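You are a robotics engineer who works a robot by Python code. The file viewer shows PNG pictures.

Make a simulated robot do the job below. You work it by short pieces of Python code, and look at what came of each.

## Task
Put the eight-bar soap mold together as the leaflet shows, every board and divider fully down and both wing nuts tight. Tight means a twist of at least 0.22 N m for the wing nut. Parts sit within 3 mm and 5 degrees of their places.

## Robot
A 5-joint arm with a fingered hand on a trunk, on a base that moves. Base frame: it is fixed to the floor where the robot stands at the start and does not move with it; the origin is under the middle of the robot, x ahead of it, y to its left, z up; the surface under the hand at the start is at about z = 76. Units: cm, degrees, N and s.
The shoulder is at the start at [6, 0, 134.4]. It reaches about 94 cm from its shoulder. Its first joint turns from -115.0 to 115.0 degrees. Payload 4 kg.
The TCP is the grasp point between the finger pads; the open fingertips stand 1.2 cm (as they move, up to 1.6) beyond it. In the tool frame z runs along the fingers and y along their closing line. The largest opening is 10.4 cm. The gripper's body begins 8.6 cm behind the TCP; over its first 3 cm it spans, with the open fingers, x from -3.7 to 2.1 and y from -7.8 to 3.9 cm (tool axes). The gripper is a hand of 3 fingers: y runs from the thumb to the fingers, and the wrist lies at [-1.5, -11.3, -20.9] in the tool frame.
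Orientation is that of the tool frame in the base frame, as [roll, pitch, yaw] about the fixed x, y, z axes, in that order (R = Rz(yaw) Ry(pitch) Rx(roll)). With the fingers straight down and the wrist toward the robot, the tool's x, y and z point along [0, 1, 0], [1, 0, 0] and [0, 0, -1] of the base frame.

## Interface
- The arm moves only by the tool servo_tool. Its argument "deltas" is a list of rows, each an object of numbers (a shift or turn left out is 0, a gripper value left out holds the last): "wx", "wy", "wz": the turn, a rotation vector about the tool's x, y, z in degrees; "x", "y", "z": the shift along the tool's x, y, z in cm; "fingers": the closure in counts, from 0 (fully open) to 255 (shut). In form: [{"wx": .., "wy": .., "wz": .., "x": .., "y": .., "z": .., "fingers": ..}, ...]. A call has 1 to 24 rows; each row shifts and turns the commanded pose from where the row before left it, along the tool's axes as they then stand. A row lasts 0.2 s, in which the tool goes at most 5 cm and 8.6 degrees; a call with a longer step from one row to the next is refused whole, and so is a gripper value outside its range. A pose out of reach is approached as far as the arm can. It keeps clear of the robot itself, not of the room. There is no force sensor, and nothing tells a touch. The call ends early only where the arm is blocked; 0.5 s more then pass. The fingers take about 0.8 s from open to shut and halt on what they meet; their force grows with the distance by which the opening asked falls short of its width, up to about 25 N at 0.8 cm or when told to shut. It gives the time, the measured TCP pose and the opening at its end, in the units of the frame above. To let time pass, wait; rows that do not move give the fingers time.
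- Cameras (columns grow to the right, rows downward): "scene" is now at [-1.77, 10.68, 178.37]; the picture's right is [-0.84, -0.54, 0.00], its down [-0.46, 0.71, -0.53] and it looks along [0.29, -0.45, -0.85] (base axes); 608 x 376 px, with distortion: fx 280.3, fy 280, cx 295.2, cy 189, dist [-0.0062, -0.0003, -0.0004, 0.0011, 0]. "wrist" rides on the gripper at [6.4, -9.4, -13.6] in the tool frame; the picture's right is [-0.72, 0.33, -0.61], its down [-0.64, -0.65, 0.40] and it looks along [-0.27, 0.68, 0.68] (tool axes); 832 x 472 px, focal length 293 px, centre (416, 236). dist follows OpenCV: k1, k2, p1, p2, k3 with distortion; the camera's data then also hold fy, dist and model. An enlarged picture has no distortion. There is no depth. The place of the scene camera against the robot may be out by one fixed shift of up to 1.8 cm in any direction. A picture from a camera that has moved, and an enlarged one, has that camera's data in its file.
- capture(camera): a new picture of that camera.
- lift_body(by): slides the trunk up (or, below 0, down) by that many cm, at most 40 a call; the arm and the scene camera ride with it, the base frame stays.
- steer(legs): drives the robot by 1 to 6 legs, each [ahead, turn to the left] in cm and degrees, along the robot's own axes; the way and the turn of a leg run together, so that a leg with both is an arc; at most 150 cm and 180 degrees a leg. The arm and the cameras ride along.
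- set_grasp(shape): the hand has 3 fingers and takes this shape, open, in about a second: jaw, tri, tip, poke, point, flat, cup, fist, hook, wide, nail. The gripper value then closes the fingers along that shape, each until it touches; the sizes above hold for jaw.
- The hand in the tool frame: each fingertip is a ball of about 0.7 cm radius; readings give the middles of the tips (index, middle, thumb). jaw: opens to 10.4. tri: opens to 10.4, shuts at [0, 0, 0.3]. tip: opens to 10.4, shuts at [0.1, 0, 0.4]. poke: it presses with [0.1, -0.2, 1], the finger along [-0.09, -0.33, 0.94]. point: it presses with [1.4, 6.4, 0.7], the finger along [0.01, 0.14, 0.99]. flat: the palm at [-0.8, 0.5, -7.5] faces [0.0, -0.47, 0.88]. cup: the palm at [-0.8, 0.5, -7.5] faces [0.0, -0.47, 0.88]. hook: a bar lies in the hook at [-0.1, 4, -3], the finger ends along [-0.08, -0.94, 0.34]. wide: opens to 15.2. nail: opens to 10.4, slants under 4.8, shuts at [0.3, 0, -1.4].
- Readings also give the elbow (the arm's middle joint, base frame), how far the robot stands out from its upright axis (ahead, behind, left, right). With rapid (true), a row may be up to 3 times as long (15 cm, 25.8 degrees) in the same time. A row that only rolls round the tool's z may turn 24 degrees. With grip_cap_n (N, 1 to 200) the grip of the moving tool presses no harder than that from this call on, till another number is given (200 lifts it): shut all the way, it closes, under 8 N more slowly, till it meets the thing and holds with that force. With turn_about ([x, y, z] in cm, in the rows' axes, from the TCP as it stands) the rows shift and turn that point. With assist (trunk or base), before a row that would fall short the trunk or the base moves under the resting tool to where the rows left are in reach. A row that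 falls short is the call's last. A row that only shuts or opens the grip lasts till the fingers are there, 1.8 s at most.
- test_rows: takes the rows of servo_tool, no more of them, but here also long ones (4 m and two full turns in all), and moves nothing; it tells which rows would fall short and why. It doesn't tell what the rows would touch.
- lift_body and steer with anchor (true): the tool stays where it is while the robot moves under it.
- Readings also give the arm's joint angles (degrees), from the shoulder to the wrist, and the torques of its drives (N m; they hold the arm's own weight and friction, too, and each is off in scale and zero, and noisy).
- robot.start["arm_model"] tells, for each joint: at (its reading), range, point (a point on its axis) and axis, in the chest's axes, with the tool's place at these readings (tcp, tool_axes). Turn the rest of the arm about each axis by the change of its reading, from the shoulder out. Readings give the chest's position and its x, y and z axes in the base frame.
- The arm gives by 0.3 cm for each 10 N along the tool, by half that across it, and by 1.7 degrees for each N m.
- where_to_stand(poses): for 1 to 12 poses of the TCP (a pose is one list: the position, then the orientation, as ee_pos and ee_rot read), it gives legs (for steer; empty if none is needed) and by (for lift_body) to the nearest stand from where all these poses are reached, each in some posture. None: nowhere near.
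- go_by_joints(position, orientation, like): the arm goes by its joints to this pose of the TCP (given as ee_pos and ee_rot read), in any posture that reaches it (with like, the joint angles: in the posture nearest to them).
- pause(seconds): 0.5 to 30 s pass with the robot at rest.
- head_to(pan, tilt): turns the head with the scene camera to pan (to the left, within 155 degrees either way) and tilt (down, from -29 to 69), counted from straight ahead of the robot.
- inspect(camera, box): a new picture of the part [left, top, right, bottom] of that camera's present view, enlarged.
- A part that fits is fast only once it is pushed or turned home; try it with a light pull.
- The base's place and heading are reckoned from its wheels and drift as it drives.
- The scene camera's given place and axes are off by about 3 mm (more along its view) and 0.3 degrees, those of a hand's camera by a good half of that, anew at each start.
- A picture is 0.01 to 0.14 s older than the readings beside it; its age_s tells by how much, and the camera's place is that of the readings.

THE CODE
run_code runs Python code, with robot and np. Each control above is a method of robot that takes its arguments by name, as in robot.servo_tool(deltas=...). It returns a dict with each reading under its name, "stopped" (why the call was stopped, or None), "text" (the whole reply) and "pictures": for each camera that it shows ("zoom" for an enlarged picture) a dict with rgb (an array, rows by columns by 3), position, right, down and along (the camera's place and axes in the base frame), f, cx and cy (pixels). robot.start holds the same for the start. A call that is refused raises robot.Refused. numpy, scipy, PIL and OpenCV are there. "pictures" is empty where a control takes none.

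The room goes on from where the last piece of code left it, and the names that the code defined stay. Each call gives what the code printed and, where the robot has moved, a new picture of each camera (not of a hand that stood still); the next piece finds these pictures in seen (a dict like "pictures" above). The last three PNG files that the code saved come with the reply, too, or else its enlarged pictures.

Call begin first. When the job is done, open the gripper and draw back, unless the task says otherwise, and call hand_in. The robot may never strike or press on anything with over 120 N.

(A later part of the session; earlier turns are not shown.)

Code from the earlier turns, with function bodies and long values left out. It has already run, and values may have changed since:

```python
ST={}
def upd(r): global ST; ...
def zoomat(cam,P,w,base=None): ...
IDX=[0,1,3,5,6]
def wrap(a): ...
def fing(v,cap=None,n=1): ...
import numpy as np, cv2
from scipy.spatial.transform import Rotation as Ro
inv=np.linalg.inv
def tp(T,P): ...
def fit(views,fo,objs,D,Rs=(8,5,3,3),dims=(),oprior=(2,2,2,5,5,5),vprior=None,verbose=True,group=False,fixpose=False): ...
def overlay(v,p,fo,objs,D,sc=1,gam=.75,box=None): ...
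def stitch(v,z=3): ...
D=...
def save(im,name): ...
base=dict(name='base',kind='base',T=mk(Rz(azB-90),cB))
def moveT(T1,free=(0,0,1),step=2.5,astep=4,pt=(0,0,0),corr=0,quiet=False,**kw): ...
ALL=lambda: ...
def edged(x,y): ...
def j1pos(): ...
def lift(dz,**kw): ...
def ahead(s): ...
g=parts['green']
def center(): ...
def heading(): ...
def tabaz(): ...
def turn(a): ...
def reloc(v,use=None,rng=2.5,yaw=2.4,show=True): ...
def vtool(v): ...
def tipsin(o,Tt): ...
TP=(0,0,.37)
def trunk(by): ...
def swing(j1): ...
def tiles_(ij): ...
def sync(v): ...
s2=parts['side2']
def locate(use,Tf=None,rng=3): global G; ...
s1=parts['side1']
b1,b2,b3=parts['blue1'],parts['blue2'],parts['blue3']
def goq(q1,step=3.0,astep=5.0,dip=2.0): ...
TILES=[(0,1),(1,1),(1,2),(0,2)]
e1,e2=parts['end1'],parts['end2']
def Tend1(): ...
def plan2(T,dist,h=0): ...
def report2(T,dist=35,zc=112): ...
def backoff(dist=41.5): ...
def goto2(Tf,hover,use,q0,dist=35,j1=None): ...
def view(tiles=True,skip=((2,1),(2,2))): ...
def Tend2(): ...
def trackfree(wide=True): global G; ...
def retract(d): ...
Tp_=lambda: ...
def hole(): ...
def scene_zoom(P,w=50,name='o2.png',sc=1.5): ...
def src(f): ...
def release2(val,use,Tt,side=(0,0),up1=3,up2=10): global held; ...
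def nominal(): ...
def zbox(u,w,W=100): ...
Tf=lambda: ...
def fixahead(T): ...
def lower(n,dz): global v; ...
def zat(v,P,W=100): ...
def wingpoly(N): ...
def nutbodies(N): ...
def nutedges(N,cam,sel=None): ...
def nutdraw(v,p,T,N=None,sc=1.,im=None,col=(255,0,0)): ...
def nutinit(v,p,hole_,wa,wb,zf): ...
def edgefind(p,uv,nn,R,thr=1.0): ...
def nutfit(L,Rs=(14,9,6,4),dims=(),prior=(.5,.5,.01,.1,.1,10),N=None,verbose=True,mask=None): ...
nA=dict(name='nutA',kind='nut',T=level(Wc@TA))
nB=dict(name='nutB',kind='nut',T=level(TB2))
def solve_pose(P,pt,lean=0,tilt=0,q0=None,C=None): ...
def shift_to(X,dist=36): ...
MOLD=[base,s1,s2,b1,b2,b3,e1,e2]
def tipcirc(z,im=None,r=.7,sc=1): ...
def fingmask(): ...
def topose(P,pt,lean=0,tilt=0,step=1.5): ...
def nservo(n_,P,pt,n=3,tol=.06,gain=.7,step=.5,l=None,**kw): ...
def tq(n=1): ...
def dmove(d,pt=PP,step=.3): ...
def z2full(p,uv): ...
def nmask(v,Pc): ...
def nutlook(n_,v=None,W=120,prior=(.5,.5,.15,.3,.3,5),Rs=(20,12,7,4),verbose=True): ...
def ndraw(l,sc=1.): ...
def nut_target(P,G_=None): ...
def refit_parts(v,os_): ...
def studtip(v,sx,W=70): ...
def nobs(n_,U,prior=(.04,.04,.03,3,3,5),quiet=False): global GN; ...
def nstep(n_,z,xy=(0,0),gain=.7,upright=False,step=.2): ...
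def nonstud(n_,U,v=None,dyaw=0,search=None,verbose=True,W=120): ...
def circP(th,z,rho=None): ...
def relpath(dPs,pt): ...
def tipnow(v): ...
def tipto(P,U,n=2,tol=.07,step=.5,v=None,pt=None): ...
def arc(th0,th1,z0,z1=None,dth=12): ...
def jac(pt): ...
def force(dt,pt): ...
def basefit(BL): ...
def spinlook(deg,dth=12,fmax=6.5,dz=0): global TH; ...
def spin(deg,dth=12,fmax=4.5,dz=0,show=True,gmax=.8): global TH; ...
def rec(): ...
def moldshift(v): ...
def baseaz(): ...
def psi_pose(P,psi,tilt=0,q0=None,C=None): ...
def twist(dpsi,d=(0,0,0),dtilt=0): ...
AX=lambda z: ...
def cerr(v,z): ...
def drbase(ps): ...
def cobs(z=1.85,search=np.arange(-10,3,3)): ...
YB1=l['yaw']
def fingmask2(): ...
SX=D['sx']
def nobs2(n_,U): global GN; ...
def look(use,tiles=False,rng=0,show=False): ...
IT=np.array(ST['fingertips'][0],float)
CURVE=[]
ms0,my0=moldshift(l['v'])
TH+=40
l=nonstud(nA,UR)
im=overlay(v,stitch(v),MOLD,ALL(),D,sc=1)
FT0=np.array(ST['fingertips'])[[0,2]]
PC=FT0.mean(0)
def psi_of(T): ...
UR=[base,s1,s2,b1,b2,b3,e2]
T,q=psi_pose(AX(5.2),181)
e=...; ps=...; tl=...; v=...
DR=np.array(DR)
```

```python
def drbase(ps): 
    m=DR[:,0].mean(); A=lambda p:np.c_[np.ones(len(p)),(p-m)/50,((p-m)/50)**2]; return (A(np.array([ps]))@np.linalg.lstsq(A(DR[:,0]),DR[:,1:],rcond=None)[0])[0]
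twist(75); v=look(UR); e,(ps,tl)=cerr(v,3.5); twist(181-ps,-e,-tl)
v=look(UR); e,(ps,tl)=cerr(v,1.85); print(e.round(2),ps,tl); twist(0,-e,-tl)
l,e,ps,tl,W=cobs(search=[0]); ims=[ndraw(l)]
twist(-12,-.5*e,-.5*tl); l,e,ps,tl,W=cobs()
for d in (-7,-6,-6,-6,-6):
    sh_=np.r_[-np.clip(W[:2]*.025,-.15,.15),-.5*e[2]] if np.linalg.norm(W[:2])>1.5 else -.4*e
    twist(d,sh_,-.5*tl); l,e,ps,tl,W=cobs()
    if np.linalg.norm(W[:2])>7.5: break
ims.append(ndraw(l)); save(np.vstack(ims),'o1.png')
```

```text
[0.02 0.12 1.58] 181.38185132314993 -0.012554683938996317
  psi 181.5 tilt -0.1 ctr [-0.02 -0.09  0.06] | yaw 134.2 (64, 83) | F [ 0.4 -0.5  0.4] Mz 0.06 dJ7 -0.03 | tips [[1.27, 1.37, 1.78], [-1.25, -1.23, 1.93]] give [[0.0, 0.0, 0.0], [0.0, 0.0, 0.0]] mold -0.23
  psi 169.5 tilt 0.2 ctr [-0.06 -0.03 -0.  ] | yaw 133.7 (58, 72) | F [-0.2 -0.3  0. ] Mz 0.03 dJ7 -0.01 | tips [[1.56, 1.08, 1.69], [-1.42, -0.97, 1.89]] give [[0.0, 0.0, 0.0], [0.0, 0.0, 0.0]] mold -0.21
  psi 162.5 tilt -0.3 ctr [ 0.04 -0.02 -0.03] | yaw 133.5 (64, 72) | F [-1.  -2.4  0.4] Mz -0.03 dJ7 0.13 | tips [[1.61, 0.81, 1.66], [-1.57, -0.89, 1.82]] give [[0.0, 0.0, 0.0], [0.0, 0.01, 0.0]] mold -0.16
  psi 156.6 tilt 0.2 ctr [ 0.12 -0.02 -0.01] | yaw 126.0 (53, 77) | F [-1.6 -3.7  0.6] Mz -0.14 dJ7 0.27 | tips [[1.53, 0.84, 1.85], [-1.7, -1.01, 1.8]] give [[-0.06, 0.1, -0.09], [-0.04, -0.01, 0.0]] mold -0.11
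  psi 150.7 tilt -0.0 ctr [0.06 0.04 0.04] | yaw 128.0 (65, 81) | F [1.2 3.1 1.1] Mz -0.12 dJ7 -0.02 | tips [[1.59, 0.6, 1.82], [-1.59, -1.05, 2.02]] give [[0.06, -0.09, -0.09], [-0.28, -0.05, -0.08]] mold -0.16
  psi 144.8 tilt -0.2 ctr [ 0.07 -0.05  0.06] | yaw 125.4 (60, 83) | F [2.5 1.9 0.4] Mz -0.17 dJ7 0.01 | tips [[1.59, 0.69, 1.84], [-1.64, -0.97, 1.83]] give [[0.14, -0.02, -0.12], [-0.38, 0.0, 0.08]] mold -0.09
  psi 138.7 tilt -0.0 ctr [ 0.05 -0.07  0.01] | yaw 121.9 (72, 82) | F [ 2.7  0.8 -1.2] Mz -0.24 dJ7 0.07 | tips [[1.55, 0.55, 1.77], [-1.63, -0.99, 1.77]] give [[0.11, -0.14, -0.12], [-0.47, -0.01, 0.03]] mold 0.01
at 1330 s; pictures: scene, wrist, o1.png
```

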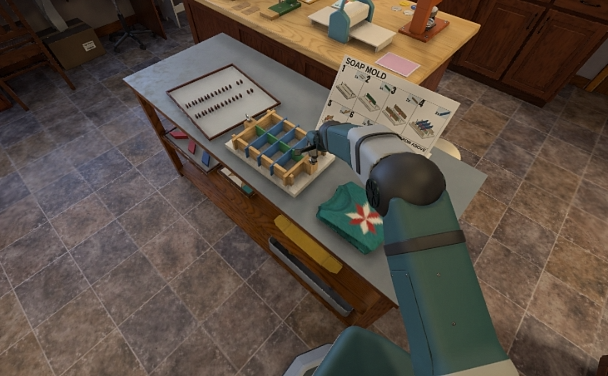

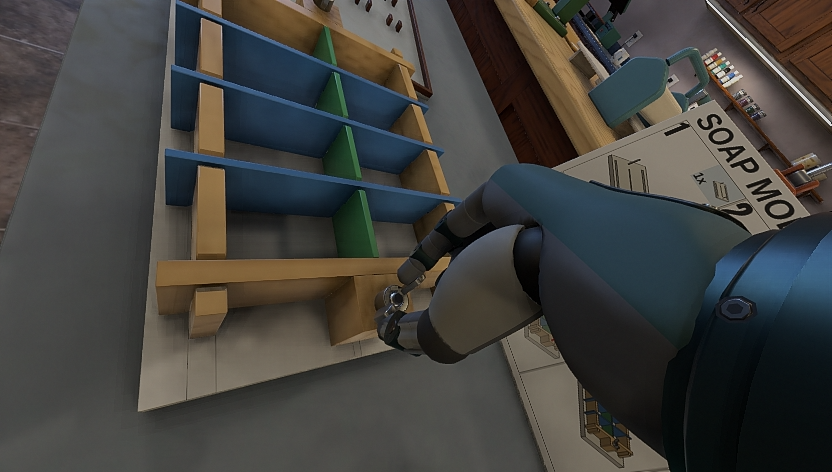

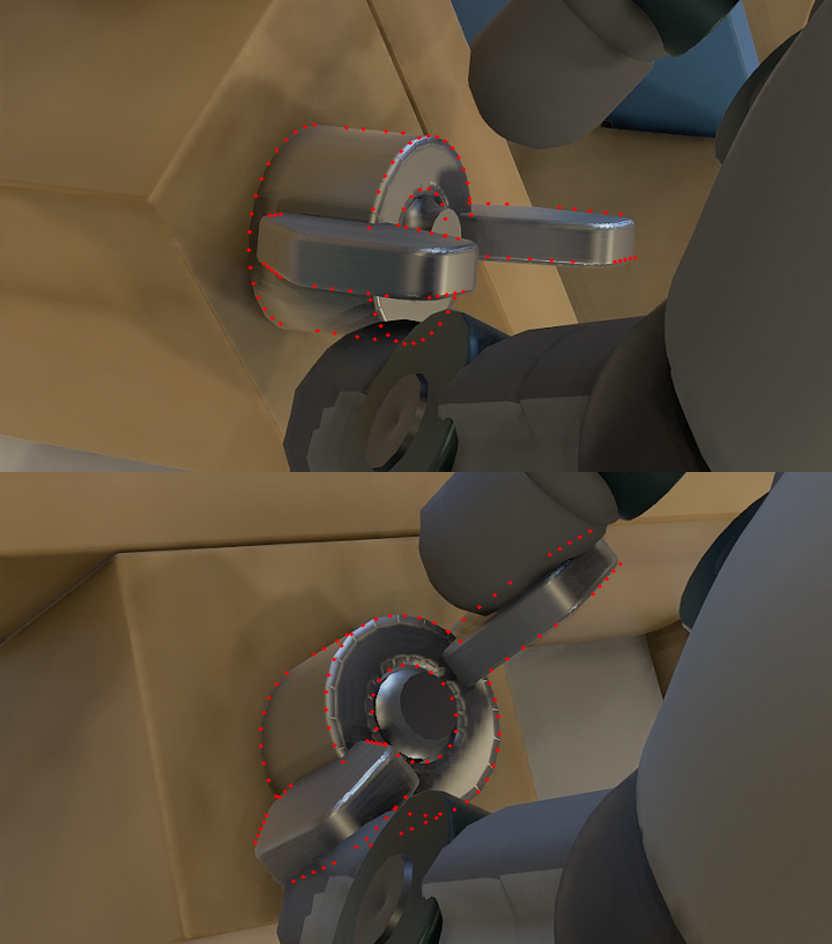

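```python
ims=[]; narrowed=False
for d in (-5,-5,-5,-5,-5,-4,-4):
    sh_=np.r_[-np.clip(W[:2]*.025,-.15,.15),-.5*e[2]]
    twist(d,sh_,-.5*tl); l,e,ps,tl,W=cobs(); ims.append(ndraw(l)); tips=tipsin(nA,vtool(l['v']))[[0,2]]
    if np.linalg.norm(W[:2])>8 or W[3]<-.46 or l['yaw']<95.5: break
    if np.abs(tips[:,0]).max()>1.9 and not narrowed: fing(211); narrowed=True; l,e,ps,tl,W=cobs()
save(np.vstack(ims[-3:]),'o1.png')
```

```text
psi 133.8 tilt 0.0 ctr [ 0.02 -0.09  0.02] | yaw 118.5 (76, 81) | F [ 2.8  1.5 -1.7] Mz -0.23 dJ7 0.04 | tips [[1.61, 0.49, 1.8], [-1.67, -0.93, 1.73]] give [[0.07, -0.1, -0.17], [-0.47, -0.01, 0.03]] mold -0.24
  psi 128.5 tilt 0.3 ctr [-0.04 -0.1   0.01] | yaw 114.2 (72, 88) | F [ 1.8  0.4 -1.7] Mz -0.31 dJ7 0.15 | tips [[1.59, 0.52, 1.83], [-1.75, -0.94, 1.77]] give [[0.07, -0.1, -0.17], [-0.56, -0.07, -0.04]] mold -0.23
  psi 123.7 tilt -0.1 ctr [-0.07 -0.13 -0.01] | yaw 110.3 (70, 88) | F [ 1.6 -0.  -2.4] Mz -0.37 dJ7 0.19 | tips [[1.57, 0.61, 1.71], [-1.74, -0.87, 1.61]] give [[0.12, -0.07, 0.0], [-0.59, -0.01, 0.07]] mold -0.03
  psi 118.7 tilt 0.1 ctr [-0.1  -0.13  0.01] | yaw 105.7 (64, 79) | F [ 1.2 -0.3 -2. ] Mz -0.41 dJ7 0.23 | tips [[1.62, 0.63, 1.63], [-1.7, -0.82, 1.56]] give [[0.12, -0.07, 0.0], [-0.59, -0.01, 0.07]] mold -0.14
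  psi 113.7 tilt -0.1 ctr [-0.14 -0.14  0.04] | yaw 102.1 (67, 80) | F [ 1.2 -0.7 -2.2] Mz -0.46 dJ7 0.25 | tips [[1.62, 0.62, 1.7], [-1.63, -0.92, 1.47]] give [[0.12, -0.07, 0.0], [-0.8, 0.06, 0.05]] mold -0.10
at 1338 s; pictures: scene, wrist, o1.png
```

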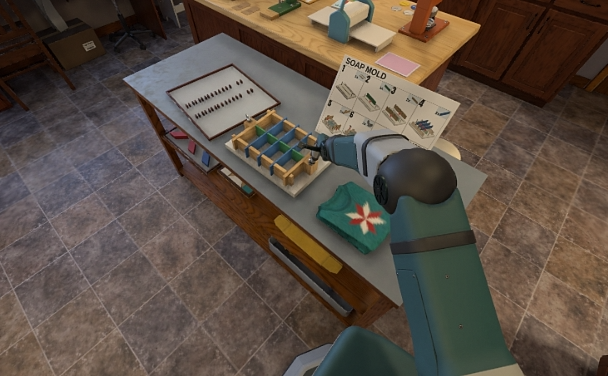

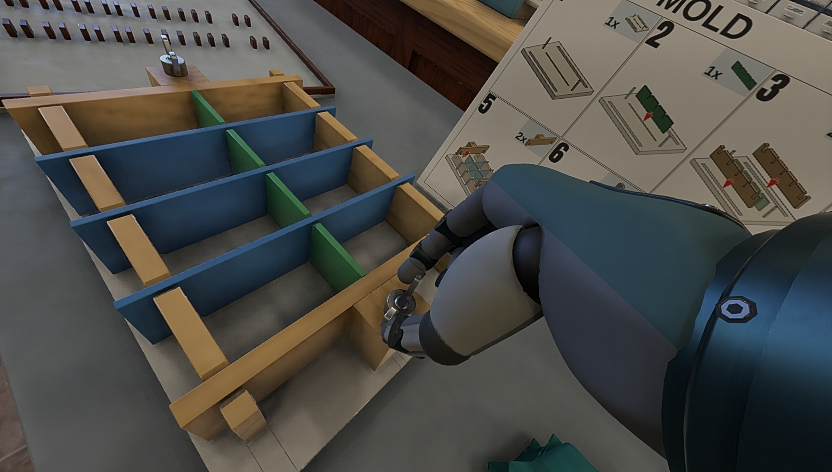

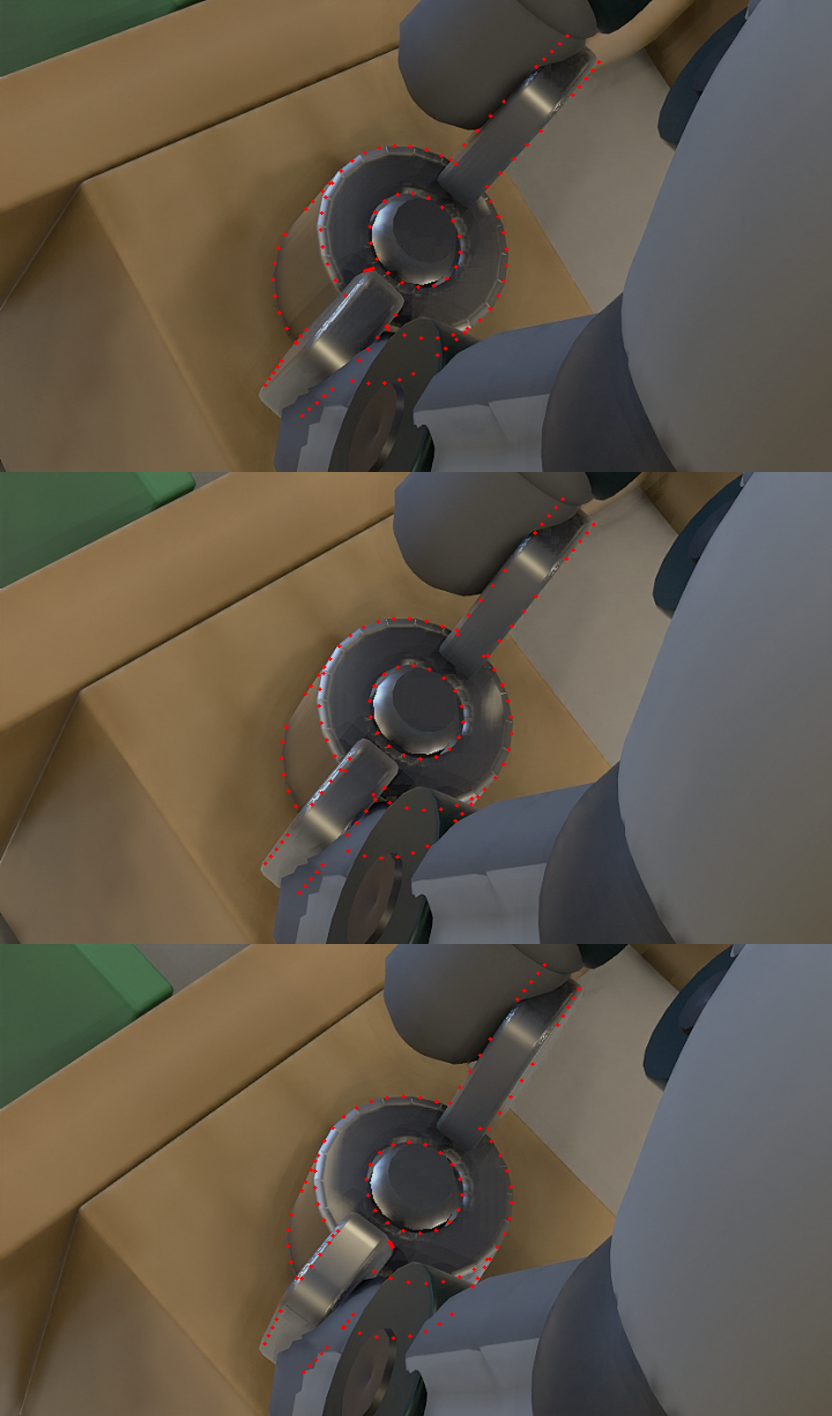

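```python
for d in (-3.5,-3):
    twist(d,np.r_[-np.clip(W[:2]*.025,-.15,.15),-.5*e[2]],-.5*tl); l,e,ps,tl,W=cobs()
    if l['yaw']<97 or W[3]<-.55: break
twist(20); fing(175); twist(12); l,e,ps,tl,W=cobs(search=np.arange(-4,5,2))
twist(0,(0,0,7)); v=look(UR,tiles=tiles_(TILES)); l=nonstud(nA,UR,v); YA1=l['yaw']; save(ndraw(l,1.5),'o1.png')
```

```text
psi 110.3 tilt -0.1 ctr [-0.2  -0.1   0.03] | yaw 98.4 (56, 72) | F [-0.1  0.3 -3.4] Mz -0.47 dJ7 0.25 | tips [[1.62, 0.65, 1.78], [-1.73, -1.06, 1.59]] give [[0.12, -0.07, 0.0], [-0.87, -0.08, -0.14]] mold -0.14
  psi 107.3 tilt -0.1 ctr [-0.17 -0.17  0.02] | yaw 93.9 (44, 64) | F [ 1.  -1.1 -4.4] Mz -0.53 dJ7 0.21 | tips [[1.57, 0.64, 1.93], [-1.85, -0.97, 1.73]] give [[0.06, 0.03, 0.02], [-0.68, -0.06, -0.18]] mold -0.10
  psi 138.7 tilt 0.3 ctr [-0.14 -0.13 -0.21] | yaw 94.9 (70, 84) | F [ 0.4 -0.1  0.3] Mz -0.08 dJ7 0.05 | tips [[1.69, 1.78, 1.47], [-1.79, -1.49, 1.6]] give [[-0.02, 0.57, -0.07], [0.0, -0.58, -0.02]] mold -0.00
  nut [-0.   -0.02  5.14] tilt [-0.3 -0.3] yaw 94.4 (90, 108) tq [ -0.35 -20.68  -6.46  -0.62   0.04]
at 1353 s; pictures: scene, wrist, o1.png
```

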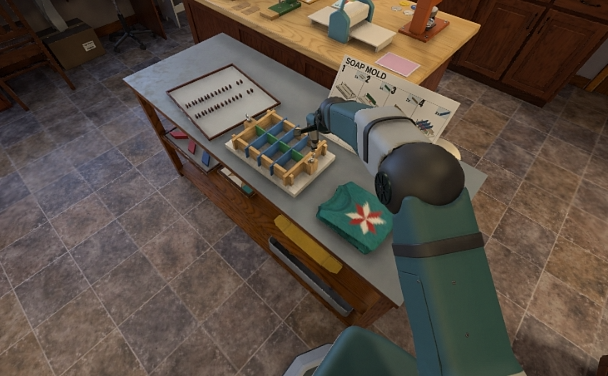

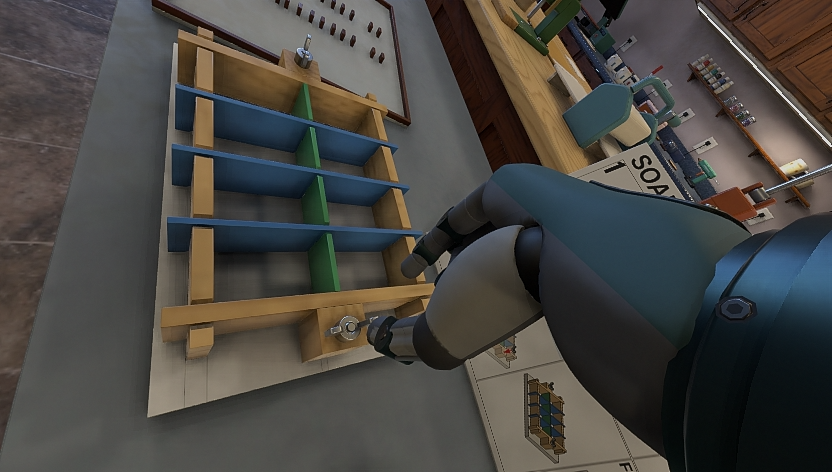

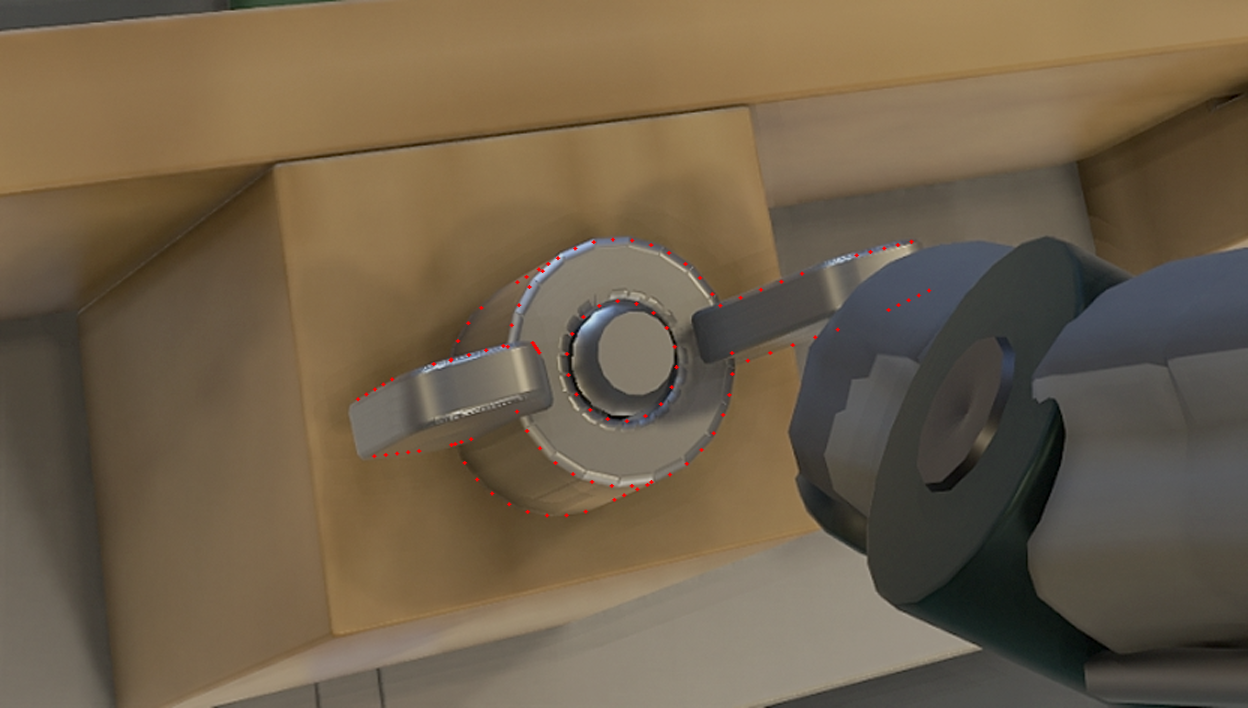

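```python
twist(0,(0,0,6)); v=view(skip=((2,1),(2,2),(2,0))); reloc(v,MOLD,rng=.5,yaw=.6)
for o in [g,s1,s2,b1,b2,b3,e1,e2]:
    T0=o['T'].copy(); o['prior']=(.15,.15,.3,2,1,.5); fit([v],[o],ALL(),D,Rs=(5,4,3),verbose=False); M=inv(base['T'])@o['T']; print(o['name'],M[:3,3].round(2),Ro.from_matrix(M[:3,:3]).as_euler('xyz',degrees=True).round(1)); o['T']=T0
gam=lambda p:(255*(p['rgb']/255.)**.7).astype(np.uint8)
zs=[zat(v,tp(base['T'],P),W) for P,W in (([0,-10,2.5],240),([0,0,4],240),([0,9.2,4],240))]
save(np.vstack([gam(z) for z in zs]),'o1.png')
zl=zoomat('scene',tp(base['T'],[19,25,10])[0],150); save(cv2.resize(gam(zl),None,fx=2,fy=2,interpolation=cv2.INTER_CUBIC),'o2.png')
```

```text
coarse [ 0.   -0.25  0.    0.    0.    0.  ] score 2.84
  coarse [ 0.1  0.1 -0.1  0.   0.  -0.2] score 3.40
  fit base inl 160/197 med 0.59
  fit side1 inl 257/263 med 0.30
  fit side2 inl 174/185 med 0.33
  fit blue1 inl 147/160 med 0.35
  fit blue2 inl 157/173 med 0.27
  fit blue3 inl 145/160 med 0.23
  fit end1 inl 157/210 med 0.80
  fit end2 inl 137/197 med 0.79
  d base [-0.02  -0.029 -0.014 -0.094  0.141  0.135] sd [0.006 0.004 0.009 0.044 0.042 0.015]
  reloc shift [ 0.08 -0.18 -0.11  0.    0.   -0.07]
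green [ 0.03  0.02 -0.84] [0.3 0.  0. ]
side1 [ 0.04 -9.2  -0.83] [ 0.1 -0.2 -0. ]
side2 [ 0.04  9.22 -0.85] [ 0.5 -0.1  0. ]
blue1 [6.25 0.01 0.17] [  0.1   0.1 -90. ]
blue2 [0.01 0.02 0.16] [ -0.    0.1 -90. ]
blue3 [-6.24  0.02  0.14] [ -0.1   0.1 -90. ]
end1 [-12.79  -0.01   0.07] [ 0.3 -0.3 89.7]
end2 [12.79  0.07  0.1 ] [  0.    0.7 -90.2]
at 1356 s; pictures: scene, wrist, o1.png, o2.png
```

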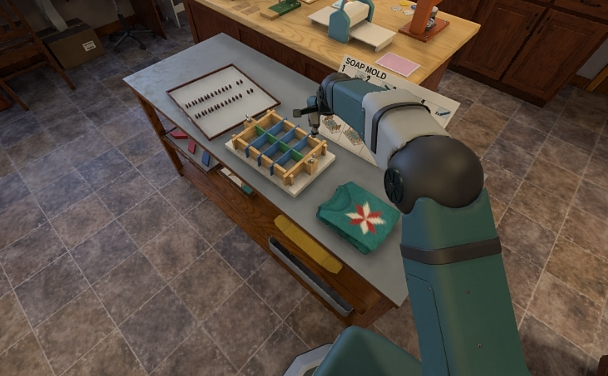

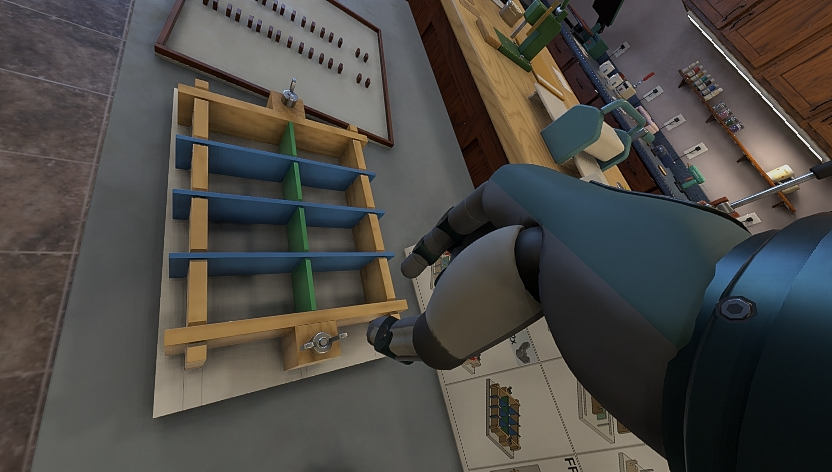

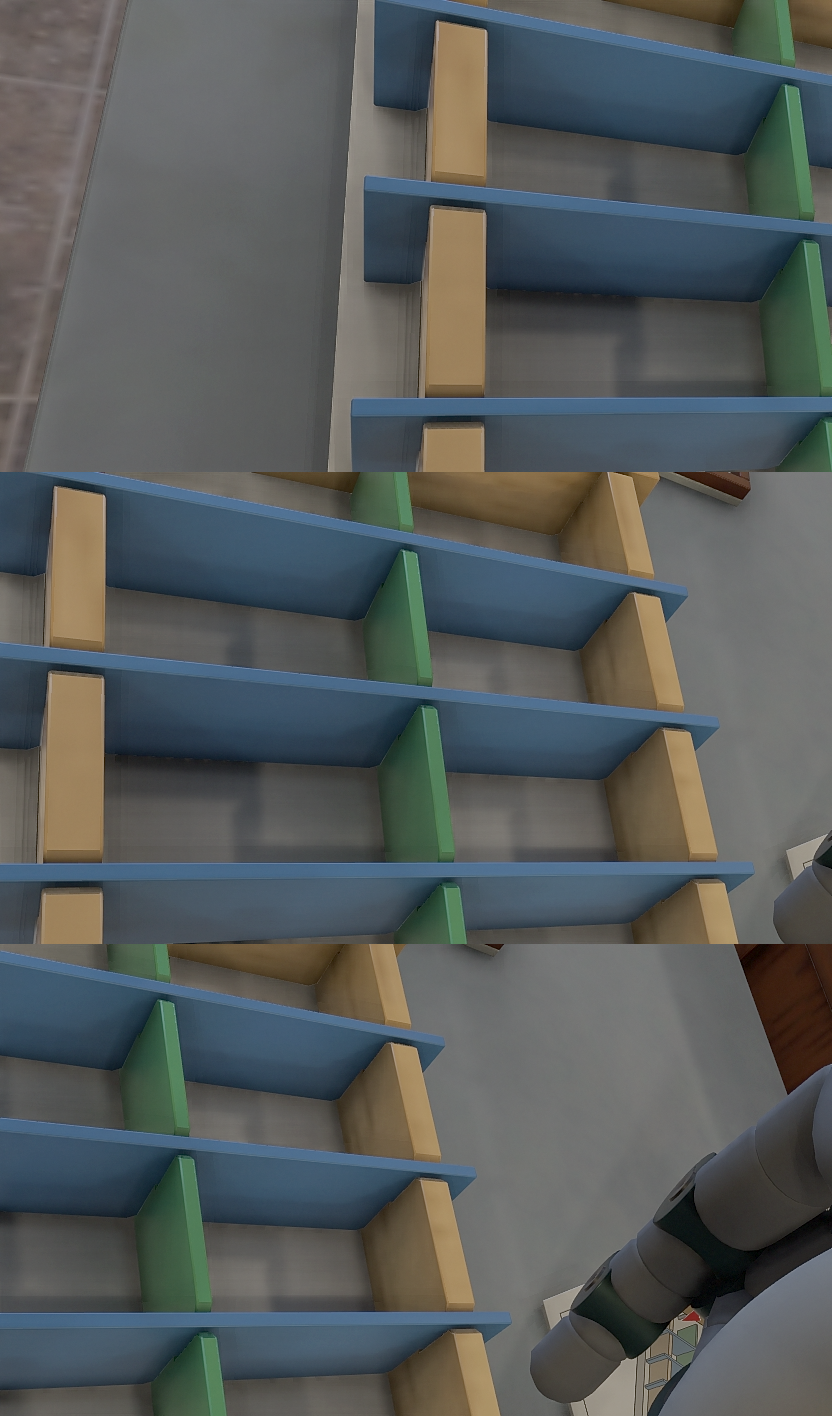

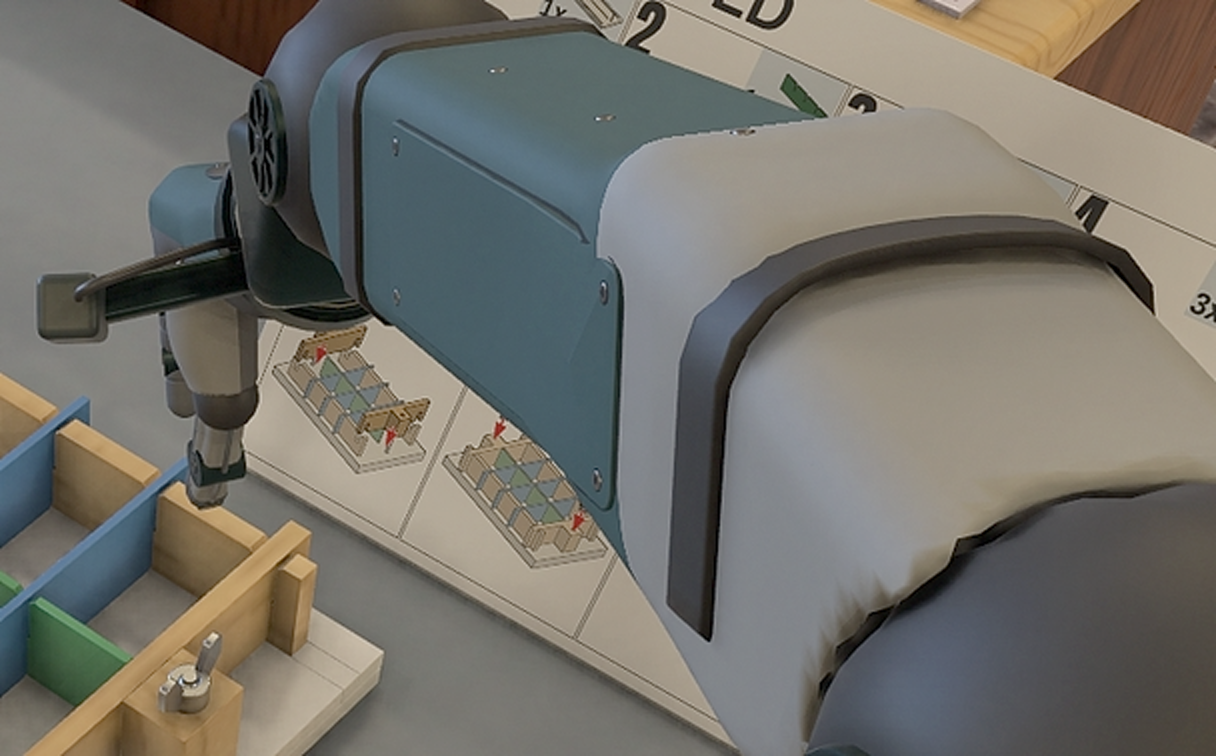

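```python
fing(0,cap=200); fing(0); trunk(10); upd(robot.pause(seconds=3))
v=view(tiles_(TILES+[(1,0),(0,0)])); reloc(v,MOLD,rng=.5,yaw=.6,show=False)
ims=[]
for n_,sx,y0 in ((nB,-D['sx'],YB1),(nA,D['sx'],YA1)):
    SX=sx; l=nonstud(n_,MOLD,v,W=80); print(n_['name'],'was',round(y0,1)); ims.append(ndraw(l))
save(np.vstack(ims),'o1.png')
q=np.array(ST['joint angles']); goq([q[0],15,0,130,0,0,0],step=2,dip=6); swing(15); upd(robot.head_to(pan=45,tilt=50))
zl=zoomat('scene',tp(base['T'],[8,12,5])[0],260); save(cv2.resize(gam(zl),None,fx=2.2,fy=2.2,interpolation=cv2.INTER_CUBIC),'o2.png'); print(ST['ee_pos'],ST['grip_width'])
```

```text
coarse [-0.25  0.25  0.    0.    0.    0.  ] score 2.83
  coarse [ 0.   0.  -0.1  0.   0.   0. ] score 3.31
  reloc shift [-0.21  0.22 -0.04 -0.   -0.    0.  ]
  nut [ 0.   -0.03  5.08] tilt [ 0.9 -0.3] yaw 170.0 (97, 111) tq [ -0.66 -20.59  -6.34  -0.67   0.04]
nutB was 170.0
  nut [-0.05 -0.01  5.06] tilt [1.  1.2] yaw 94.8 (78, 115) tq [ -0.66 -20.59  -6.34  -0.67   0.04]
nutA was 94.4
[4.32, -154.87, 106.23] 9.2
at 1382 s; pictures: scene, wrist, o1.png, o2.png
```

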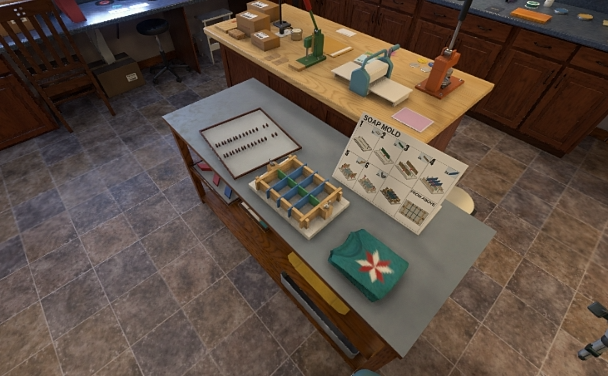

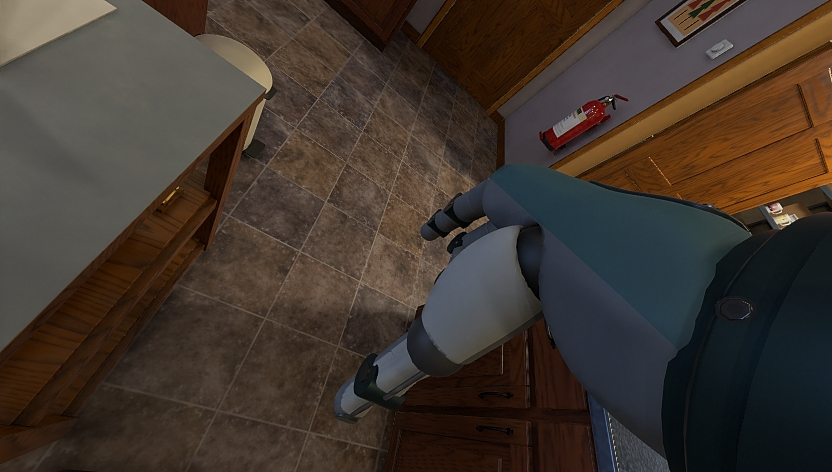

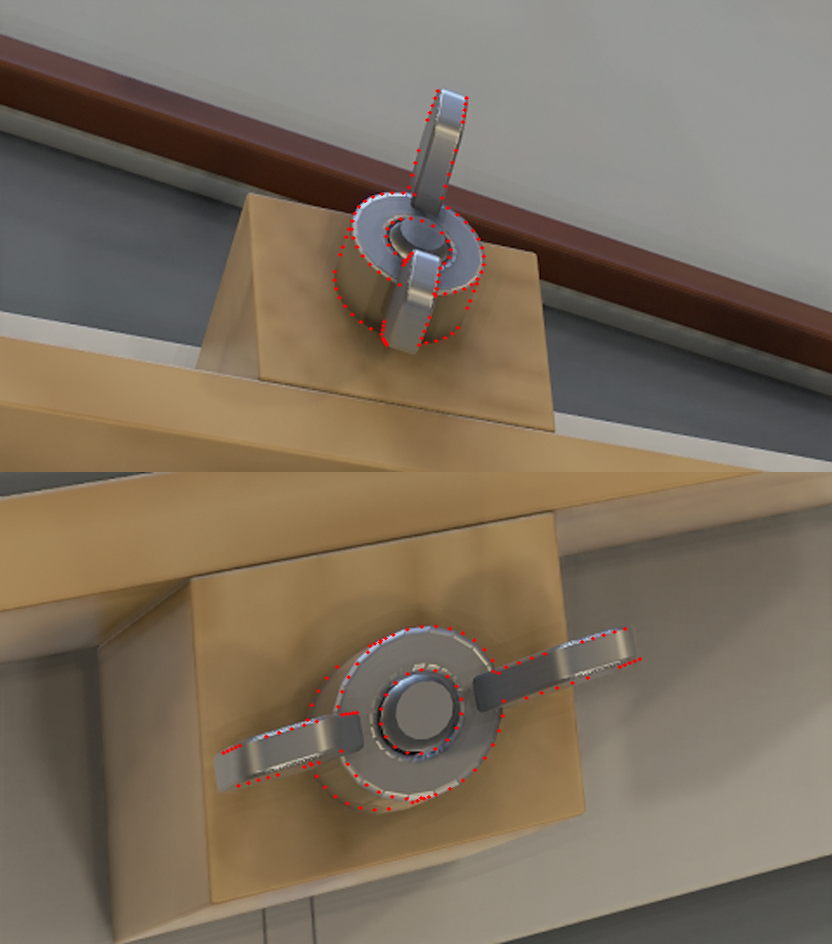

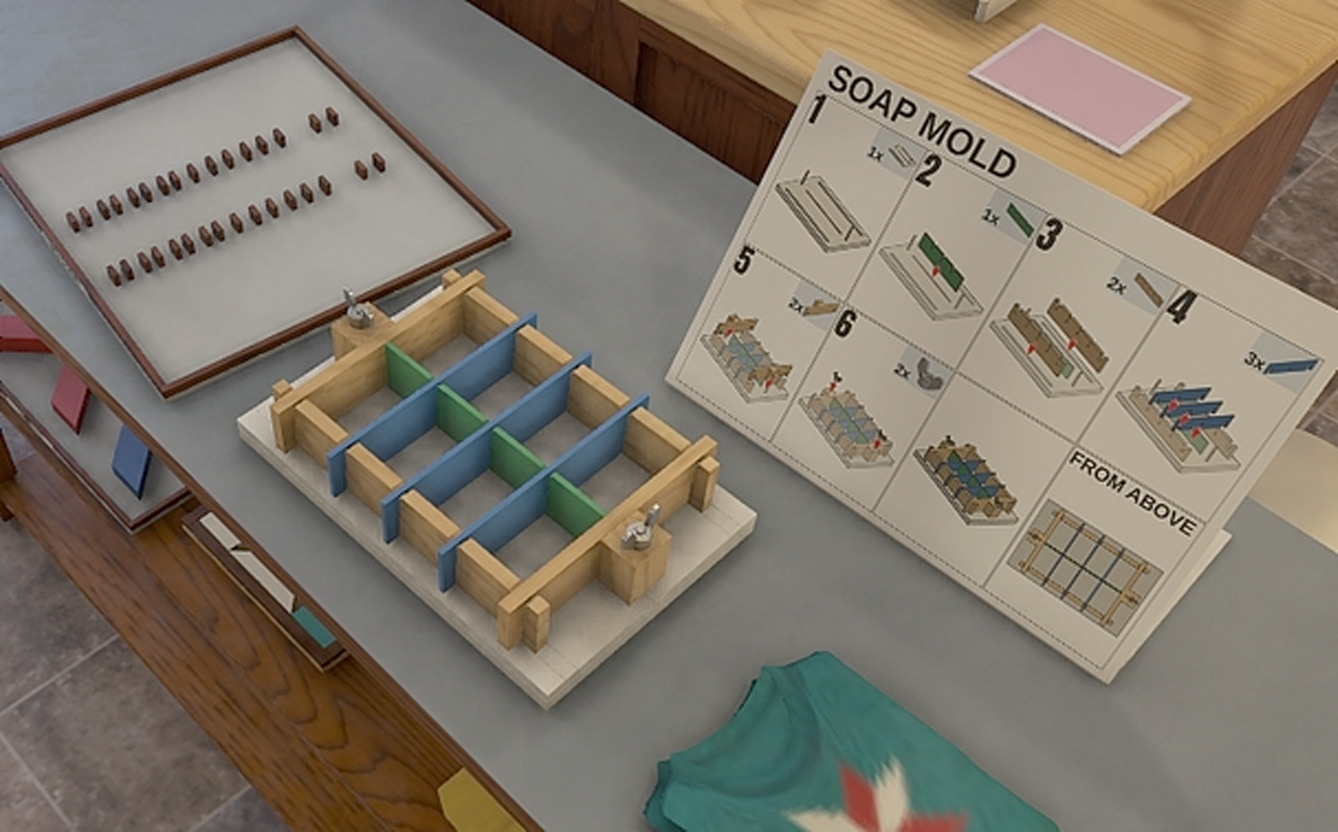

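Request:
hand_in()

```text
Handed in.
```

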